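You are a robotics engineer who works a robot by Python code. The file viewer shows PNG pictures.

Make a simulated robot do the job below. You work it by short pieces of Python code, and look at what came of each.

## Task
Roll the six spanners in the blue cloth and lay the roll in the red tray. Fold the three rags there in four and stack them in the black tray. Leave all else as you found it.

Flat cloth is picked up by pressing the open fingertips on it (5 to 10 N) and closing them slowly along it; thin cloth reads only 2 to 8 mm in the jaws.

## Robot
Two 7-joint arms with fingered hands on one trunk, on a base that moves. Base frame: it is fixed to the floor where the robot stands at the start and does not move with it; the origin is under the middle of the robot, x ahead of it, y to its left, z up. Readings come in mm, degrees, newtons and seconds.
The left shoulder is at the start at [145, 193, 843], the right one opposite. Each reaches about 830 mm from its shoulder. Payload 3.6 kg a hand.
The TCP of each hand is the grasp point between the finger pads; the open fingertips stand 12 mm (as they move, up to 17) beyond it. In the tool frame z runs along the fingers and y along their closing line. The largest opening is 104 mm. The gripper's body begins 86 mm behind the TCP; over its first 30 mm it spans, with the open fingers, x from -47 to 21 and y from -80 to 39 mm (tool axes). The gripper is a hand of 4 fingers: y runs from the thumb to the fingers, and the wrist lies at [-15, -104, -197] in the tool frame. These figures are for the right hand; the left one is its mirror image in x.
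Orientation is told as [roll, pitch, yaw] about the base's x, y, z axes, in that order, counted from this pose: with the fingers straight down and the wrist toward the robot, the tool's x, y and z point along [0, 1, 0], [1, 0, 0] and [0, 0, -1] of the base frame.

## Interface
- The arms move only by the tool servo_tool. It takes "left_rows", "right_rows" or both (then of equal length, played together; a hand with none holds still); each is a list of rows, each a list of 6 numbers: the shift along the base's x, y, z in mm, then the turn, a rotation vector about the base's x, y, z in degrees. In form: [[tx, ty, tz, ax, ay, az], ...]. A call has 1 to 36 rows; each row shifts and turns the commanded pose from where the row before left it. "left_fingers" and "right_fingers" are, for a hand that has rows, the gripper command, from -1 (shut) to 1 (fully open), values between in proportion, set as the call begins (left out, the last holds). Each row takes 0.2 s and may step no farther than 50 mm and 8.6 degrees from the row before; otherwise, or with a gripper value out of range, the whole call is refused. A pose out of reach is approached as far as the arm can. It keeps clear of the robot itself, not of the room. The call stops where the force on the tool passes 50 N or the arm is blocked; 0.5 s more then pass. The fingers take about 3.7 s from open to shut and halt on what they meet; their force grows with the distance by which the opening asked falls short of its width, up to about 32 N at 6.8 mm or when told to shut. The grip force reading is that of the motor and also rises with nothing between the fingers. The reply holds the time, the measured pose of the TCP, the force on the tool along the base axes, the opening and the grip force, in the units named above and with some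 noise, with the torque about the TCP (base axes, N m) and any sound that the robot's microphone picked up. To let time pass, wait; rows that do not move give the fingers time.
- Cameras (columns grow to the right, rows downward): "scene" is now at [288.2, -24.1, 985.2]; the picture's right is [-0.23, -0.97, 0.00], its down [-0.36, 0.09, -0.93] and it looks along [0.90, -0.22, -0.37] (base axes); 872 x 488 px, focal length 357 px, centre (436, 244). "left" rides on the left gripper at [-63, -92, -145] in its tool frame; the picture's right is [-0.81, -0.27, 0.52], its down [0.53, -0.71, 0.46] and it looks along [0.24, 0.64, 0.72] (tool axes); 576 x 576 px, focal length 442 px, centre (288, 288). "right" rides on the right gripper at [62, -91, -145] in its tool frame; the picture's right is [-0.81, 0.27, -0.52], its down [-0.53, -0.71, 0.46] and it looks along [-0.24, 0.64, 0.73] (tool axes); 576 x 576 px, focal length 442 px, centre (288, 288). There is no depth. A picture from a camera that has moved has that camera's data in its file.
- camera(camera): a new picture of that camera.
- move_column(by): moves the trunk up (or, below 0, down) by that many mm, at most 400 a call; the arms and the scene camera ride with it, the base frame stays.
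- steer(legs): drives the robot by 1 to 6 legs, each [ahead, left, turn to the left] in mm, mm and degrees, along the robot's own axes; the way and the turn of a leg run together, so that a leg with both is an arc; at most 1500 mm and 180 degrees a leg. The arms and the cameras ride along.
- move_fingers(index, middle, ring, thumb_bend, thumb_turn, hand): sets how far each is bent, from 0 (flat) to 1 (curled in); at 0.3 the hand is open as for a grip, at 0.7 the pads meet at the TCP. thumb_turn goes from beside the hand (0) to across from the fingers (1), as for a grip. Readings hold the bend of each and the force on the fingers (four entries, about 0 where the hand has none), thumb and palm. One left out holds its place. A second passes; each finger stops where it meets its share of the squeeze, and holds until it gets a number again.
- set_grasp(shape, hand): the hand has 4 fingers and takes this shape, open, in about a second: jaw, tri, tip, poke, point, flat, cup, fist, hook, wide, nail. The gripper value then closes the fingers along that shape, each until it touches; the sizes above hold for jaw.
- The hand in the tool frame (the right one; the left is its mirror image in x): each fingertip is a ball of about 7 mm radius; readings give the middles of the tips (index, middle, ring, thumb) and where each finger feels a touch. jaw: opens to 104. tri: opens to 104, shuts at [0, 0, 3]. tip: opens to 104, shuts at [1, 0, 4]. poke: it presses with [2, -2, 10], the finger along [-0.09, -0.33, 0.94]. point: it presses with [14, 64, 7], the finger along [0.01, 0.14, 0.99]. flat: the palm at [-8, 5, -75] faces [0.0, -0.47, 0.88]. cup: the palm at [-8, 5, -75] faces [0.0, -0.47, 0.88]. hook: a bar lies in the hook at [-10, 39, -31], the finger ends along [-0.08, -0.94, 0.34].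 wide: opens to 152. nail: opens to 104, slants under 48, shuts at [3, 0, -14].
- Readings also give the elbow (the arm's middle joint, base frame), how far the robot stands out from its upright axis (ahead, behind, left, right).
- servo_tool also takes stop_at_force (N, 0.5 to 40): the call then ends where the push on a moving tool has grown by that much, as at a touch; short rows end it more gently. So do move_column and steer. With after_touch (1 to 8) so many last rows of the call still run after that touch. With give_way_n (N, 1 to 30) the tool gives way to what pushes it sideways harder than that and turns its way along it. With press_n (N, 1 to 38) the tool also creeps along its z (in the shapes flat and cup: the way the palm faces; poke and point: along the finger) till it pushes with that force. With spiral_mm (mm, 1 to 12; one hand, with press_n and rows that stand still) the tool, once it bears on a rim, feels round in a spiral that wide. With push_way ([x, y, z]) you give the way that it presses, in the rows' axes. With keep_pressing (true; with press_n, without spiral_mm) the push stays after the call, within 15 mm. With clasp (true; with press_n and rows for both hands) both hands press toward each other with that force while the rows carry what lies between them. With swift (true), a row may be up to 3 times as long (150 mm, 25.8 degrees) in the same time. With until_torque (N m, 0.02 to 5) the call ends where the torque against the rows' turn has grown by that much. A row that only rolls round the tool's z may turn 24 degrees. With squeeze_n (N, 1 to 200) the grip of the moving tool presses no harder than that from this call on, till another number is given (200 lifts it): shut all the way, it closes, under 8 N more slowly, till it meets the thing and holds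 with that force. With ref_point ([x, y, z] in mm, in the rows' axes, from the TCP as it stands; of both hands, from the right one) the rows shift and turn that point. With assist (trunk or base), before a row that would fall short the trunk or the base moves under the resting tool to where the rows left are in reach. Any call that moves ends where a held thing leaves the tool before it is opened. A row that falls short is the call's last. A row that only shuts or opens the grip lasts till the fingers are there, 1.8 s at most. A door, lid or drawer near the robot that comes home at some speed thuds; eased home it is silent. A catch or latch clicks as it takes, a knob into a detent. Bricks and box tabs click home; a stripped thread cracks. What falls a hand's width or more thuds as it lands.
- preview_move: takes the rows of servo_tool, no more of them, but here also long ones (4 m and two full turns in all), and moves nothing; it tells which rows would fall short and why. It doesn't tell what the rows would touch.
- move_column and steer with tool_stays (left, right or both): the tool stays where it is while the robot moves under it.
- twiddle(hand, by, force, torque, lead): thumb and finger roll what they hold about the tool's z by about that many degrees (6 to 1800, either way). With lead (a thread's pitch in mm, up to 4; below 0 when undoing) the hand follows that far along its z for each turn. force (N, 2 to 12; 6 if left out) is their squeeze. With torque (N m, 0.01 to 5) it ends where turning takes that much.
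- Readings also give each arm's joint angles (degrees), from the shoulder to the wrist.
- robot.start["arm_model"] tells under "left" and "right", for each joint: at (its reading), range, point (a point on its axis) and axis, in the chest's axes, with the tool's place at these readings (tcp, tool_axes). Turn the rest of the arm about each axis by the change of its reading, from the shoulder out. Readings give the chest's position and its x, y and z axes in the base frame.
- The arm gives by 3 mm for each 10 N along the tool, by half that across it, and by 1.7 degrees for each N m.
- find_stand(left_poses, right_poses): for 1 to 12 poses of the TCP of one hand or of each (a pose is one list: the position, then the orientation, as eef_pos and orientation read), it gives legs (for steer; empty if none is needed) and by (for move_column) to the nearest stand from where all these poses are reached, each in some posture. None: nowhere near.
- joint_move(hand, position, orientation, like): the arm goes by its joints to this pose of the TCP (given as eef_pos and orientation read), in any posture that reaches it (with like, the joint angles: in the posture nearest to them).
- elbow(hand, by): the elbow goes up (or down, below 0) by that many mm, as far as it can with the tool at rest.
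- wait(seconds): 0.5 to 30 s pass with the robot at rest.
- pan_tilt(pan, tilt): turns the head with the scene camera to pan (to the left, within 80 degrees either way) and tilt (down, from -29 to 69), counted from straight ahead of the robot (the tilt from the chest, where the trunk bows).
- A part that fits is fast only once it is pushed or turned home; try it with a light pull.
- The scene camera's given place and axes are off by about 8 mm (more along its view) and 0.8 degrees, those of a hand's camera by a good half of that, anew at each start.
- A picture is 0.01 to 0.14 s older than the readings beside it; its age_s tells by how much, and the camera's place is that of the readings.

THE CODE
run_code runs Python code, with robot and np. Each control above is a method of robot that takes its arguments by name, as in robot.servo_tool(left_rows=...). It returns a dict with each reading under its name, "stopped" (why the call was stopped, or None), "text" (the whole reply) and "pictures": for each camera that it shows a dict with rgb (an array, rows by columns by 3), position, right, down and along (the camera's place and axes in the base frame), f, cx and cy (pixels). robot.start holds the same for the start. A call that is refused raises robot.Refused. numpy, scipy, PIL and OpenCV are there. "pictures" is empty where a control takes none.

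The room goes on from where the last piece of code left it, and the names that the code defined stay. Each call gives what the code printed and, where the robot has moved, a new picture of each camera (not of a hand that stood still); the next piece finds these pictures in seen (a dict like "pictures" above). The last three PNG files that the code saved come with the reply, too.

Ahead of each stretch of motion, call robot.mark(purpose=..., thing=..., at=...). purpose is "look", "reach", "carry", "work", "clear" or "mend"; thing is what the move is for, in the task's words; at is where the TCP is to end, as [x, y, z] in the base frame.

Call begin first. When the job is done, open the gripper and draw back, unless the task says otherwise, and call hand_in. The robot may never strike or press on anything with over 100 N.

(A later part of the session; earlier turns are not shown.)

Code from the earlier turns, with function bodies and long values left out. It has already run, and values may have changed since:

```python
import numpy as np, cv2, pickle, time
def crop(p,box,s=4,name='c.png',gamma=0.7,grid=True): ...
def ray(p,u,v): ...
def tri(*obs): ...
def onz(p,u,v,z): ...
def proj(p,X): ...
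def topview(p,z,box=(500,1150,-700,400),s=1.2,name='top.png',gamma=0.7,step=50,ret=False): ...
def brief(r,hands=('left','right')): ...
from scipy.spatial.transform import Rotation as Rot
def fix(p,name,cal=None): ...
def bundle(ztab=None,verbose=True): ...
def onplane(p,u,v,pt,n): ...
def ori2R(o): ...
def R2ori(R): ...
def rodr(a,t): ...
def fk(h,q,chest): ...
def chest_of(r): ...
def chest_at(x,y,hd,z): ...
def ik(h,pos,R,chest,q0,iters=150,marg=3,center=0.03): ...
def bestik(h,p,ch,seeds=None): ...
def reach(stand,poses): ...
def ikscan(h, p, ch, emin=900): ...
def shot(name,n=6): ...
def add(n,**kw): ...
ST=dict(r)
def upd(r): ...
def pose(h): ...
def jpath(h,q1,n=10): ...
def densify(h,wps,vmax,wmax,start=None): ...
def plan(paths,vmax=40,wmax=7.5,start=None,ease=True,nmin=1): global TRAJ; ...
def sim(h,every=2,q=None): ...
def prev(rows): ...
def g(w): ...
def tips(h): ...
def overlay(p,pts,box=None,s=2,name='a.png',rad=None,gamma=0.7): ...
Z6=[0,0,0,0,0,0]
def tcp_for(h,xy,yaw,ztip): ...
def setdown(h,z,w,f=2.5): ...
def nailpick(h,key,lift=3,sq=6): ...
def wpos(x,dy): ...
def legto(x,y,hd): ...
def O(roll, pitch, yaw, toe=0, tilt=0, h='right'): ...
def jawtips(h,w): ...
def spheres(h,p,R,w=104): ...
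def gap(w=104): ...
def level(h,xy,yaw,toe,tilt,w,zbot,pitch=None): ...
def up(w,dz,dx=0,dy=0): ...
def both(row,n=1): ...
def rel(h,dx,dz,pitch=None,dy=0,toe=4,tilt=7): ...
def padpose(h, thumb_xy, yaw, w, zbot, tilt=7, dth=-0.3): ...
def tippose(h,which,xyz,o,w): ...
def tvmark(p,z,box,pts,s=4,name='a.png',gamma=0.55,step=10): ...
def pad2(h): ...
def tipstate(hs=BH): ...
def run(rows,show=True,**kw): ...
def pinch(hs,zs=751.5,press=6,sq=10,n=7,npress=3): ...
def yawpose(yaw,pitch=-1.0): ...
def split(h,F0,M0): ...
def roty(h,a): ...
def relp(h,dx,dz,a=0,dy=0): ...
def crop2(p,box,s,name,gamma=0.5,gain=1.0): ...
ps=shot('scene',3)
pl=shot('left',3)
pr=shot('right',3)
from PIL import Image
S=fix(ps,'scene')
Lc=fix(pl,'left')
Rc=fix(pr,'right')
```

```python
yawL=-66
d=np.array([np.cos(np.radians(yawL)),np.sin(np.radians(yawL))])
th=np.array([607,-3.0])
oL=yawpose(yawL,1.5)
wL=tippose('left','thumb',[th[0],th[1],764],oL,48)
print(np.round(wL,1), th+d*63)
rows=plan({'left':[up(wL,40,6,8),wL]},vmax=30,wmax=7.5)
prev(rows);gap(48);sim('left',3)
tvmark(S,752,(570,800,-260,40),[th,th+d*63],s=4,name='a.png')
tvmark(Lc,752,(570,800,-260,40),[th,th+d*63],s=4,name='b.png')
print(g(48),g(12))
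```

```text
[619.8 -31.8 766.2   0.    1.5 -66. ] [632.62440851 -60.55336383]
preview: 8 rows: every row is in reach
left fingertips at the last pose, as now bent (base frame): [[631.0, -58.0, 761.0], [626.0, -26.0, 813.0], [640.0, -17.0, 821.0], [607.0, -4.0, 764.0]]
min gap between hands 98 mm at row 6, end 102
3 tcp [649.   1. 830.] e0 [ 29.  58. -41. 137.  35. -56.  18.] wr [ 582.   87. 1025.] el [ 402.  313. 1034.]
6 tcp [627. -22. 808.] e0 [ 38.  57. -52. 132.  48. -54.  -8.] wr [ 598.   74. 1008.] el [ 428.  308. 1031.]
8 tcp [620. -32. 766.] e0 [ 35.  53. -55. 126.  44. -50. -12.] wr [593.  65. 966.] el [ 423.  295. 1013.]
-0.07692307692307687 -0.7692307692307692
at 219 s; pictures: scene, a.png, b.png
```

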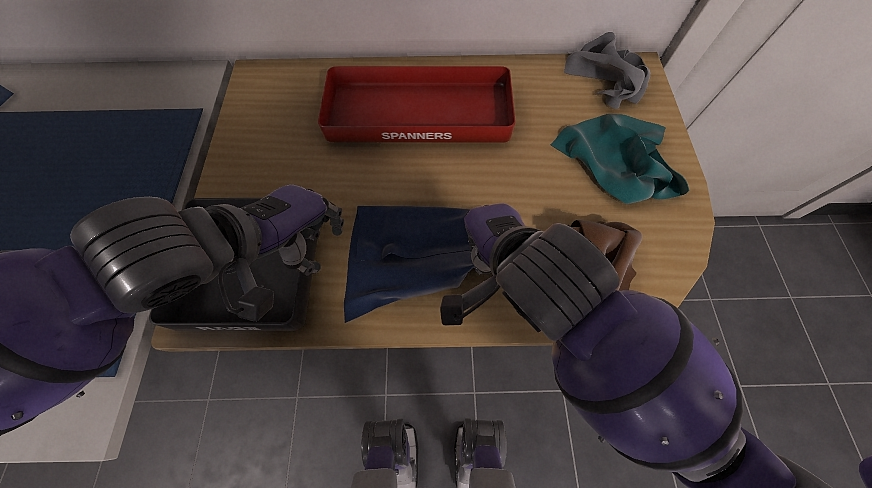

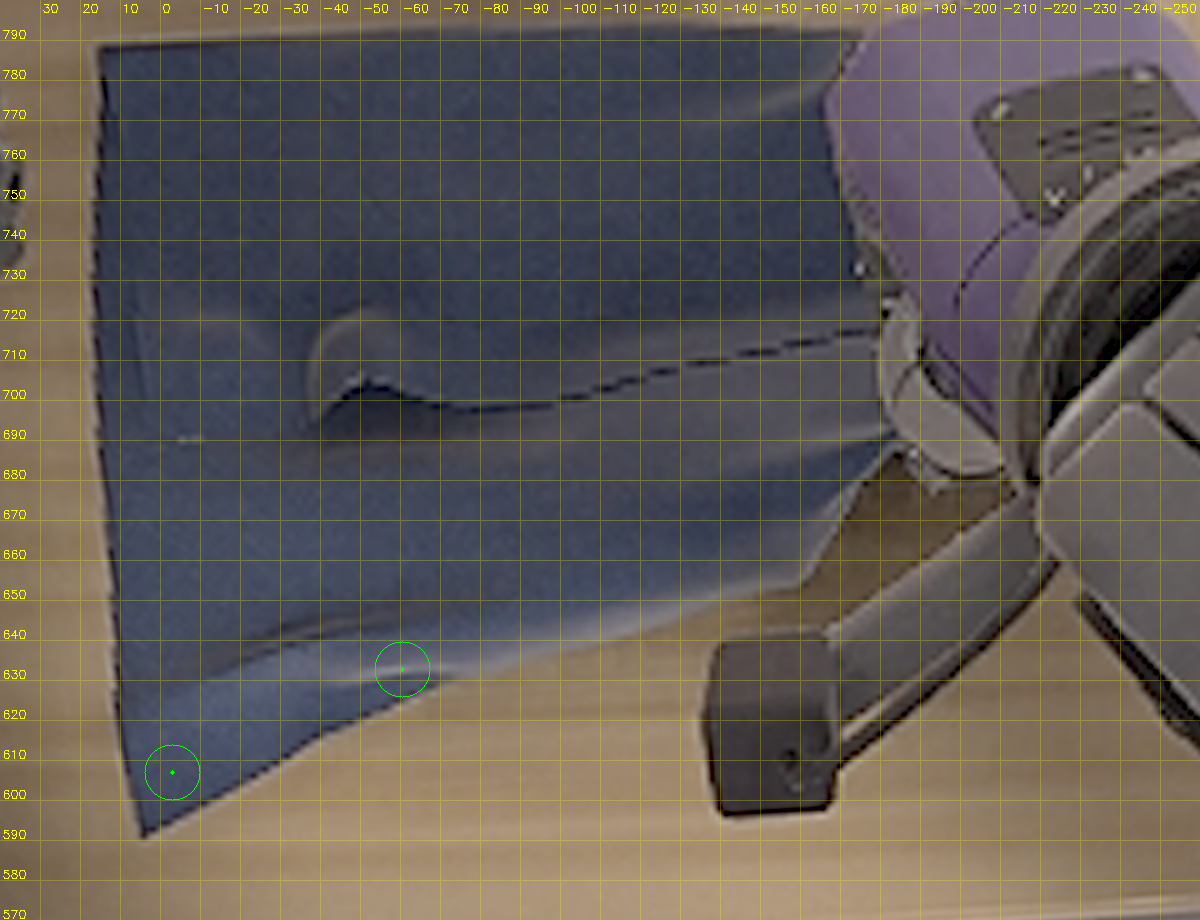

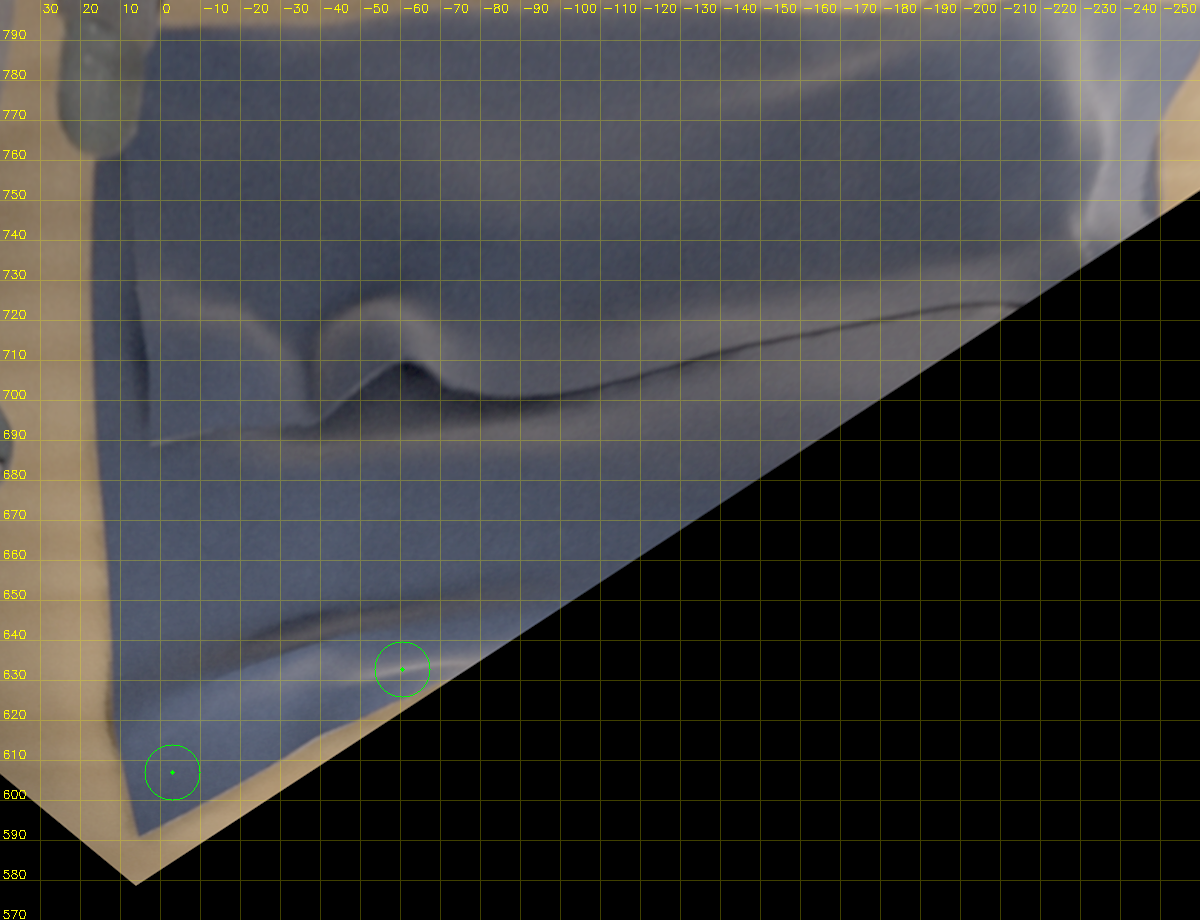

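```python
def flatpinch(hs,shift,press=8,w0=44,nclose=None):
    # hands hover ~5 mm over the cloth: press, draw the tips together along it, shut
    run({h+'_rows':[Z6]*3 for h in hs},press_n=press,show=False);tipstate(hs)
    n=nclose or int(np.ceil((w0-12)/28/0.2))
    rows={}
    for h in hs:
        y=pose(h)[1][:,1].copy();y[2]=0;y/=np.linalg.norm(y);s=shift[h] if isinstance(shift,dict) else shift
        rows[h+'_rows']=[list(y*s/n)+[0,0,0]]*n
    run(rows,press_n=press,squeeze_n=25,show=False,**{h+'_fingers':g(12) for h in hs});tipstate(hs)
    run({h+'_rows':[Z6]*2 for h in hs},press_n=max(3,press-4),squeeze_n=12,show=False,**{h+'_fingers':-1 for h in hs});tipstate(hs)
def held(h):
    t=np.array(ST[h+'_fingertips']);d=np.linalg.norm(t[0]-t[3]);return d>11.8 and ST[h+'_grasp_force']>7
yawL=-62
oL=yawpose(yawL,1.0)
wL=tippose('left','thumb',[606,-3,764],oL,44)
rows=plan({'left':[up(wL,38,4,6),wL]},vmax=30,wmax=7.5)
robot.mark(purpose='reach',thing='the near left corner of the blue cloth',at=[float(v) for v in wL[:3]])
run(rows)
flatpinch(['left'],10)
robot.mark(purpose='work',thing='the blue cloth (near part folded over the spanners)',at=[680,-38,830])
p=pose('left')[0]
run(plan({'left':[[p[0]+8,p[1],p[2]+22]+yawpose(-66,1),[p[0]+30,-38,815]+yawpose(-76,1)]},vmax=25),show=False);tipstate()
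print(held('left'))
```

```text
stopped: None clock 221.2
  left pos [619.0, -29.5, 766.4] ori [0.0, 1.1, -61.9] F [-0.2, 0.4, 0.2] w 43.7 gf 0.0 ff [0.0, 0.1, 0.0, 0.1, 0.0, 0.0] q [32.5, 53.4, -53.3, 127.3, 40.4, -49.7, -6.9]
   left w 43.5 gf 0.1 d 58.7 [ 0.4 29.1  3.7] [  0.3 -29.6   2.5] z [758.5 760.3] F [-1.1, 0.0, 9.1]
   left w 13.0 gf 15.5 d 14.7 [-4.   8.3  1.6] [-1.9 -6.2  0.4] z [758.9 760.3] F [1.3, 1.0, 9.0]
   left w 9.0 gf 12.5 d 15.4 [-1.8  8.7  3.8] [-0.8 -6.5  1.8] z [757.6 759.8] F [-1.1, -0.3, 5.4]
   left w 8.8 gf 12.3 d 14.4 [-1.8  7.8  3.1] [-0.8 -6.5  1.8] z [810.3 811.8] F [-0.6, 0.3, -0.2]
   right w 0.0 gf 11.7 d 14.3 [1.6 6.4 5.1] [-0.2 -7.7  3.4] z [809.9 812. ] F [-0.1, 0.5, -0.5]
True
at 226 s; pictures: scene, left
```

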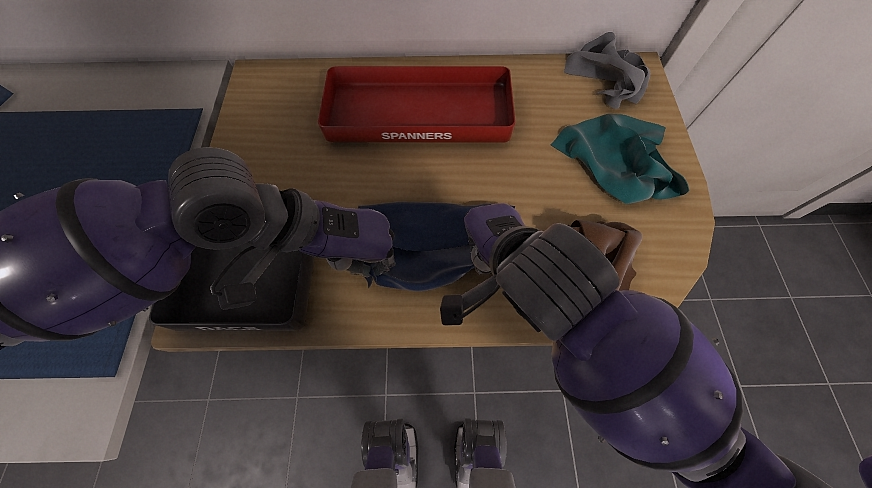

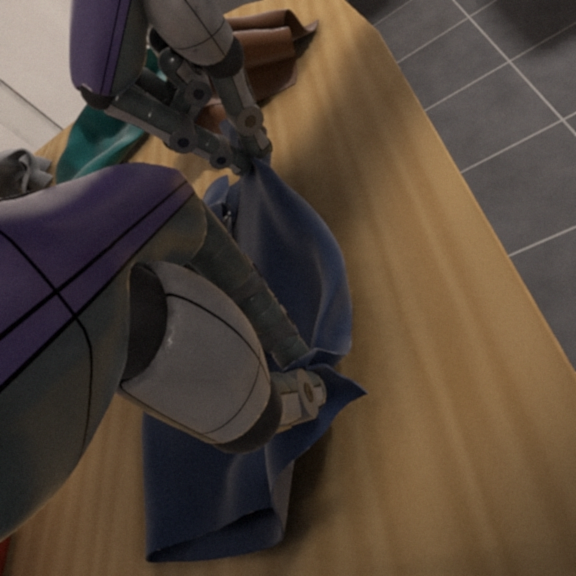

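```python
ps=shot('scene',3); pl=shot('left',3); pr=shot('right',3)
S=fix(ps,'scene');Lc=fix(pl,'left');Rc=fix(pr,'right')
crop2(pl,(120,100,400,576),2.6,'l.png',gamma=0.5,gain=1.2)
crop2(pr,(0,20,420,500),2.6,'r.png',gamma=0.5,gain=1.2)
topview(S,760,(570,850,-280,60),s=3.5,name='a.png',step=10,gamma=0.5);print(ST['clock'],pose('left')[0])
```

```text
226.0 [654.6 -37.5 813.5]
at 230 s; pictures: l.png, r.png, a.png
```

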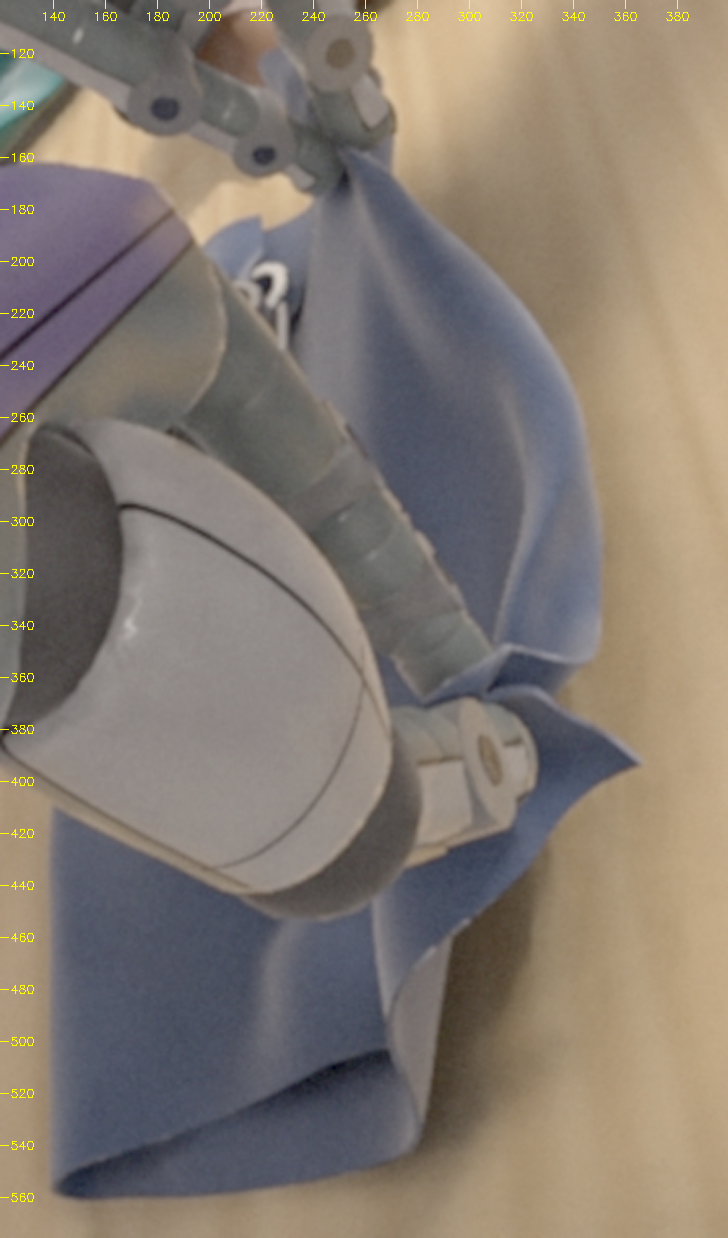

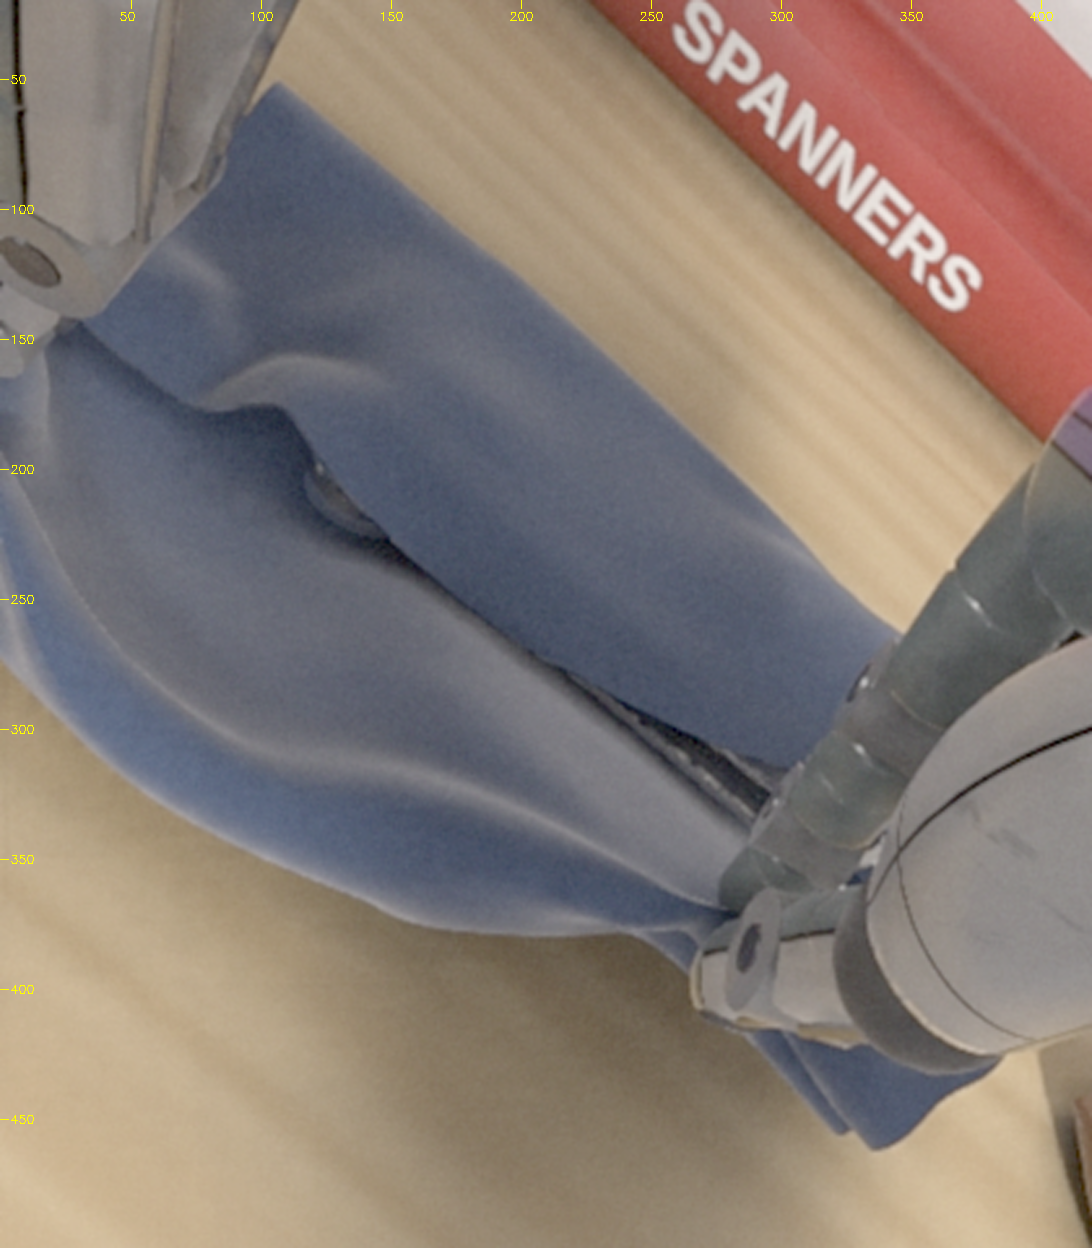

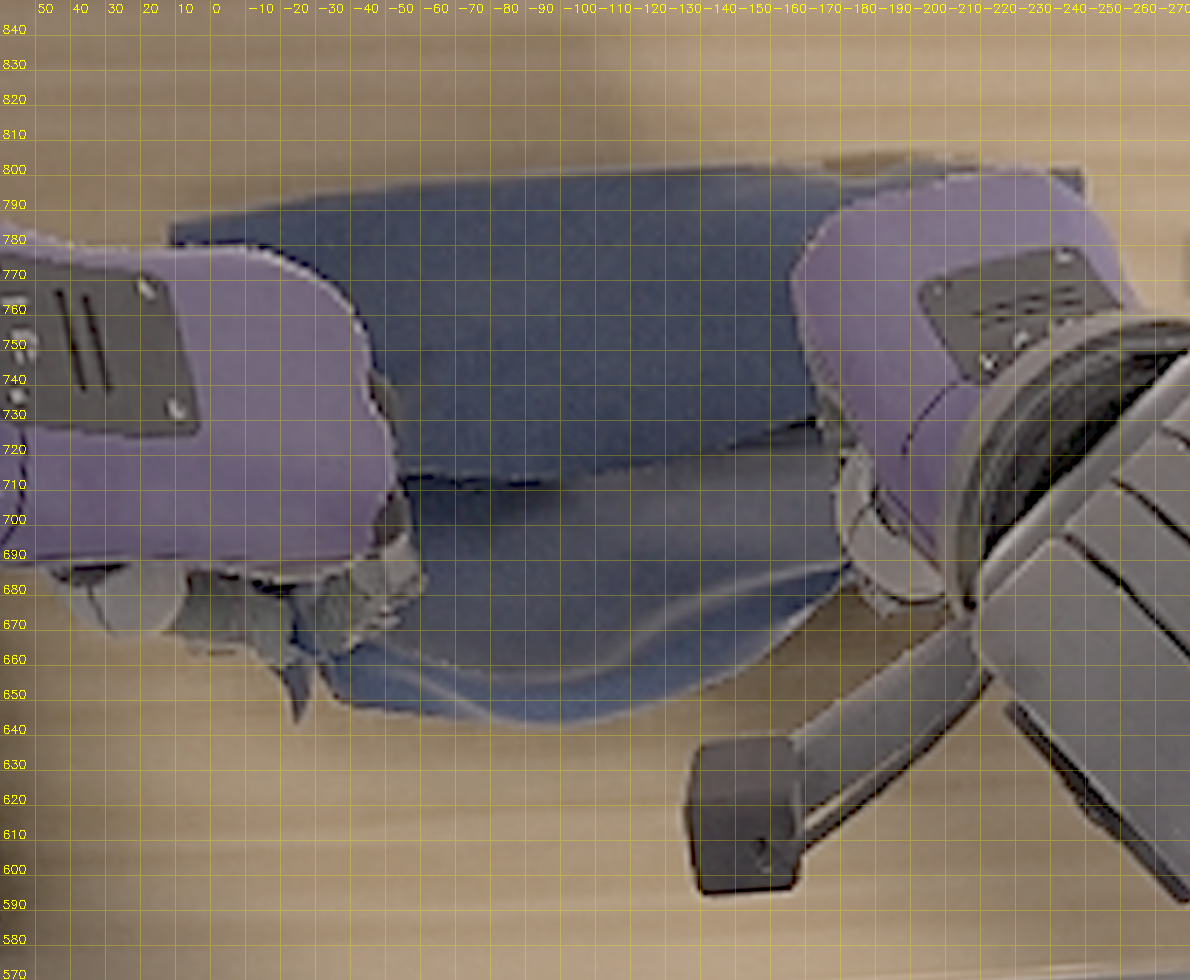

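```python
topview(Rc,765,(640,840,-280,40),s=4,name='a.png',step=10,gamma=0.45)
print('spanner head',[onz(Lc,222,205,z).round(0) for z in (755,765,775)])
print('ring',[onz(Rc,127,208,z).round(0) for z in (755,765,775)])
print('fold left',tri((Lc,141,558),(Rc,106,52)))
crop2(pl,(180,150,280,260),10,'l.png',gamma=0.5,gain=1.2)
crop2(pr,(100,160,360,380),5,'r.png',gamma=0.4,gain=1.5)
```

```text
spanner head [array([ 737., -227.,  755.]), array([ 729., -214.,  765.]), array([ 721., -201.,  775.])]
ring [array([716., -75., 755.]), array([709., -78., 765.]), array([702., -82., 775.])]
fold left (array([785.2,  11.5, 761.4]), [0.1, 0.1])
at 230 s; pictures: a.png, l.png, r.png
```

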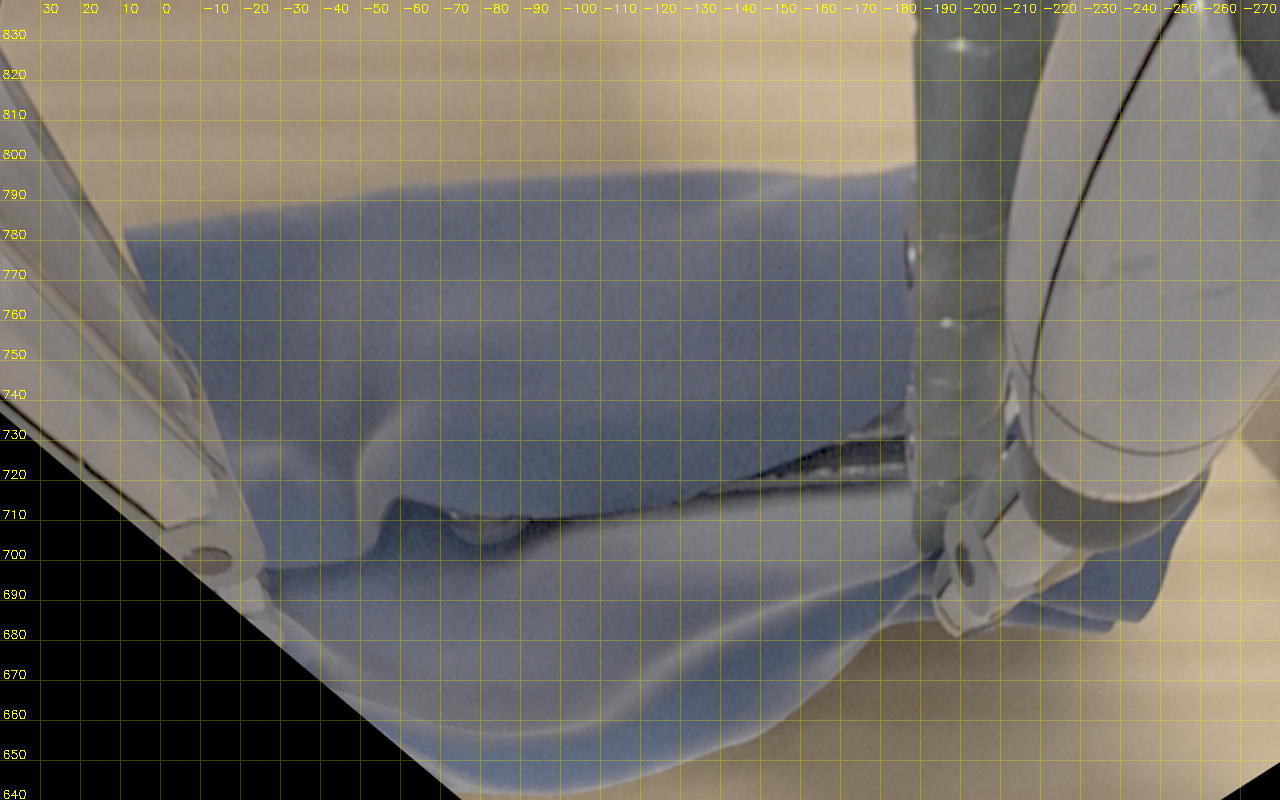

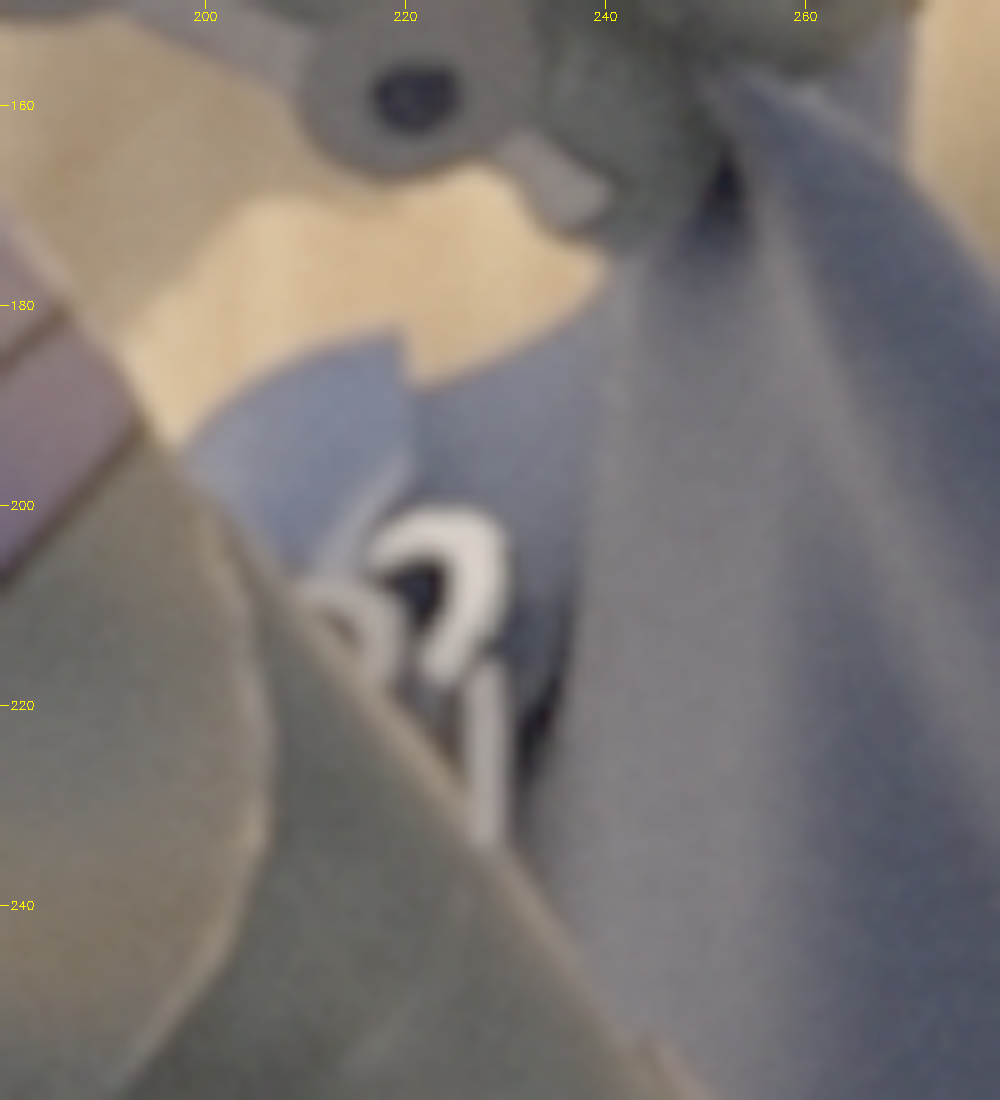

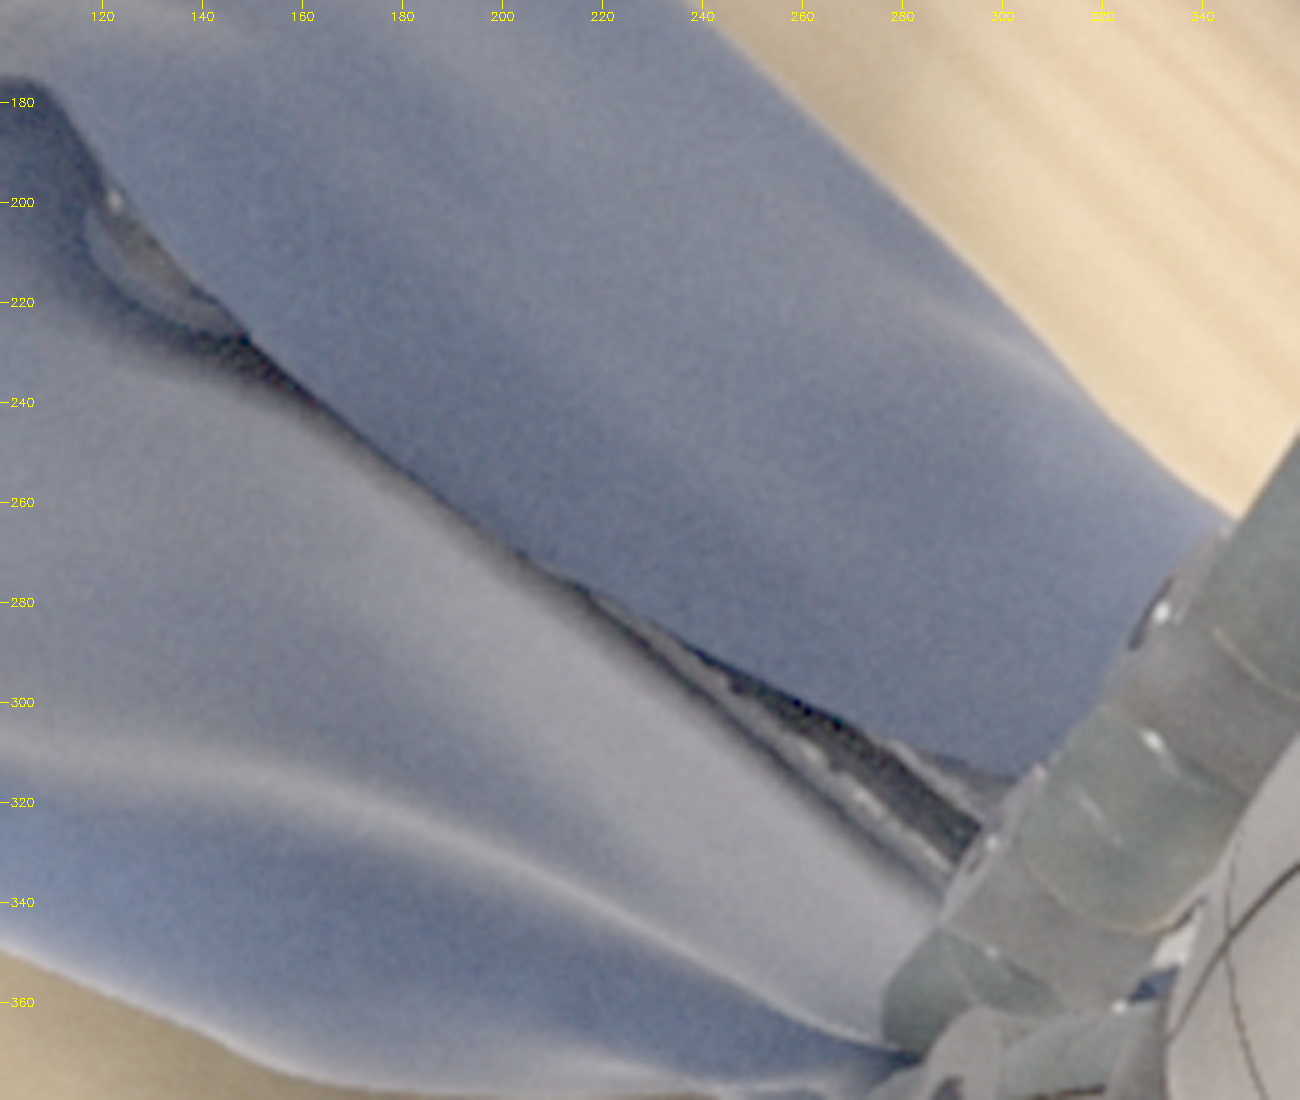

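```python
def ytilt(o,a): return list((Rot.from_euler('y',a,degrees=True)*Rot.from_euler('xyz',o,degrees=True)).as_euler('xyz',degrees=True))
def tp(h,xyz,o): return tippose(h,'mid',xyz,o,0)
WL=[tp('left',[700,-39,836],ytilt(yawpose(-80,1),3)),tp('left',[755,-39,842],ytilt(yawpose(-84,1),8)),tp('left',[803,-38,826],ytilt(yawpose(-86,1),13)),tp('left',[822,-37,796],ytilt(yawpose(-86,1),17)),tp('left',[826,-37,768],ytilt(yawpose(-86,1),18))]
WR=[tp('right',[710,-187,826],ytilt(yawpose(12,0),3)),tp('right',[752,-186,828],ytilt(yawpose(10,0),8)),tp('right',[792,-185,815],ytilt(yawpose(7,0),13)),tp('right',[805,-184,795],ytilt(yawpose(5,0),17)),tp('right',[809,-184,775],ytilt(yawpose(4,0),18))]
rows=plan({'left':WL,'right':WR},vmax=24,wmax=6)
gap(10);sim('left',3);sim('right',3);print(len(rows['left_rows']))
```

```text
min gap between hands 74 mm at row 5, end 75
3 tcp [709. -39. 841.] e0 [ 60.  45. -55. 113.  76. -67. -32.] wr [ 721.   63. 1040.] el [ 519.  271. 1029.]
6 tcp [784. -39. 840.] e0 [ 72.  33. -57.  86.  88. -76. -47.] wr [ 828.   63. 1034.] el [ 584.  220. 1038.]
9 tcp [826. -37. 784.] e0 [ 77.  19. -60.  52.  92. -80. -65.] wr [894.  65. 972.] el [ 626.  152. 1040.]
10 tcp [827. -37. 772.] e0 [ 77.  17. -60.  47.  92. -80. -67.] wr [896.  65. 958.] el [ 629.  142. 1038.]
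3 tcp [ 717. -187.  830.] e0 [ 27.  19. -34. 131.   2. -92.  32.] wr [ 631. -223. 1034.] el [ 451. -414.  914.]
6 tcp [ 777. -185.  827.] e0 [ 39.  16. -31. 116.  10. -96.  32.] wr [ 714. -215. 1039.] el [ 516. -392.  925.]
9 tcp [ 809. -184.  788.] e0 [ 46.  14. -33.  99.  14. -93.  35.] wr [ 770. -207. 1007.] el [ 549. -380.  937.]
10 tcp [ 810. -184.  779.] e0 [ 47.  15. -34.  97.  15. -91.  35.] wr [ 773. -206.  998.] el [ 551. -381.  938.]
10
at 230 s; pictures: none, as the robot has not moved
```

```python
robot.mark(purpose='work',thing='the blue cloth (near part folded over the spanners)',at=[827,-37,772])
r=run(rows);tipstate()
```

```text
stopped: None clock 232.2
  left pos [826.7, -36.9, 771.3] ori [-18.1, 2.1, -86.6] F [-0.7, 0.1, 0.1] w 8.8 gf 11.7 ff [0.0, 0.1, 0.0, 0.0, 0.0, 0.1] q [75.5, 16.5, -56.3, 47.0, 88.9, -81.2, -67.7]
  right pos [809.4, -184.7, 778.2] ori [1.1, 18.0, 4.1] F [-0.7, 0.3, 0.2] w 0.0 gf 11.7 ff [0.0, 0.0, 0.0, 0.0, 0.0, 0.0] q [45.0, 12.3, -31.5, 97.3, 12.3, -91.8, 32.6]
   left w 8.8 gf 11.7 d 14.4 [-1.8  7.8  3.1] [-0.8 -6.5  1.8] z [768.6 770.1] F [-0.7, 0.1, 0.1]
   right w 0.0 gf 11.7 d 14.3 [1.6 6.4 5.1] [-0.2 -7.7  3.4] z [771.4 777.3] F [-0.7, 0.3, 0.2]
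at 232 s; pictures: scene, right, left
```

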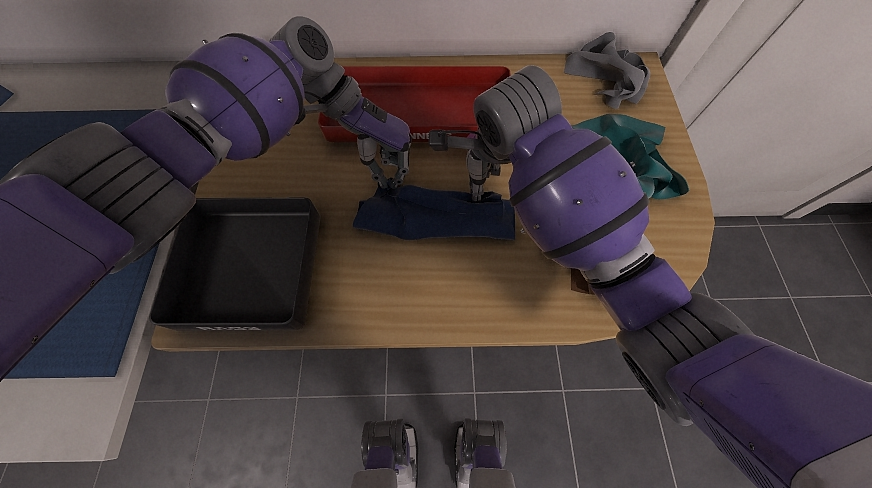

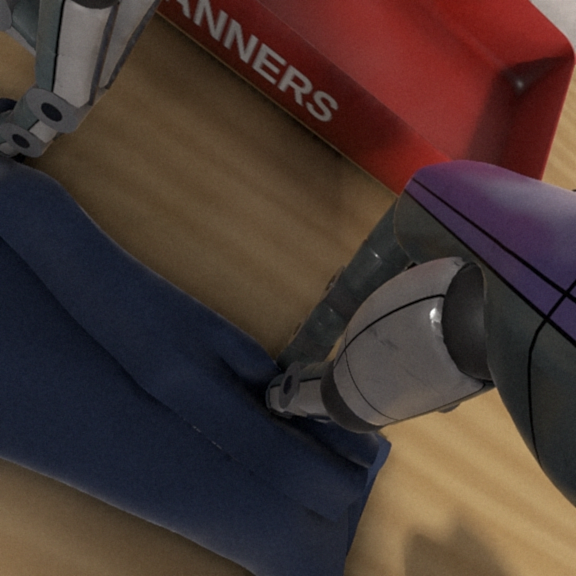

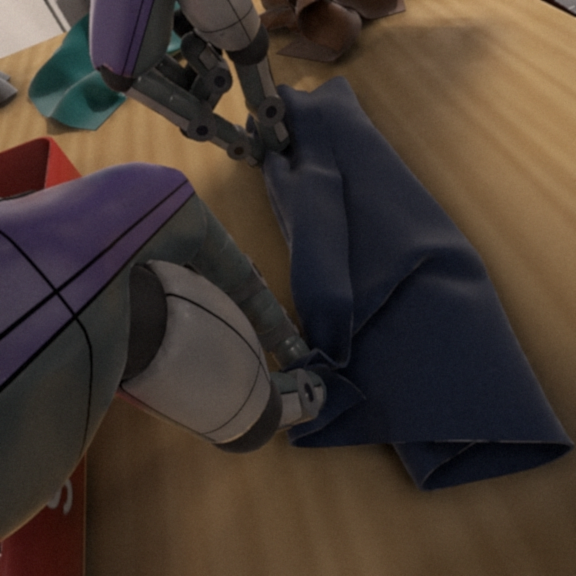

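```python
S=fix(seen['scene'],'scene');Lc=fix(seen['left'],'left');Rc=fix(seen['right'],'right')
bx=(690,870,-280,50)
a=topview(S,768,bx,s=3.6,name=None,step=10,gamma=0.45);b=topview(Rc,768,bx,s=3.6,name=None,step=10,gamma=0.4)
Image.fromarray(np.vstack([a,b])).save('a.png')
crop2(seen['left'],(240,60,576,500),3,'l.png',gamma=0.42,gain=1.2)
crop2(seen['right'],(0,130,420,576),3,'r.png',gamma=0.4,gain=1.3)
```

```text
at 232 s; pictures: a.png, l.png, r.png
```

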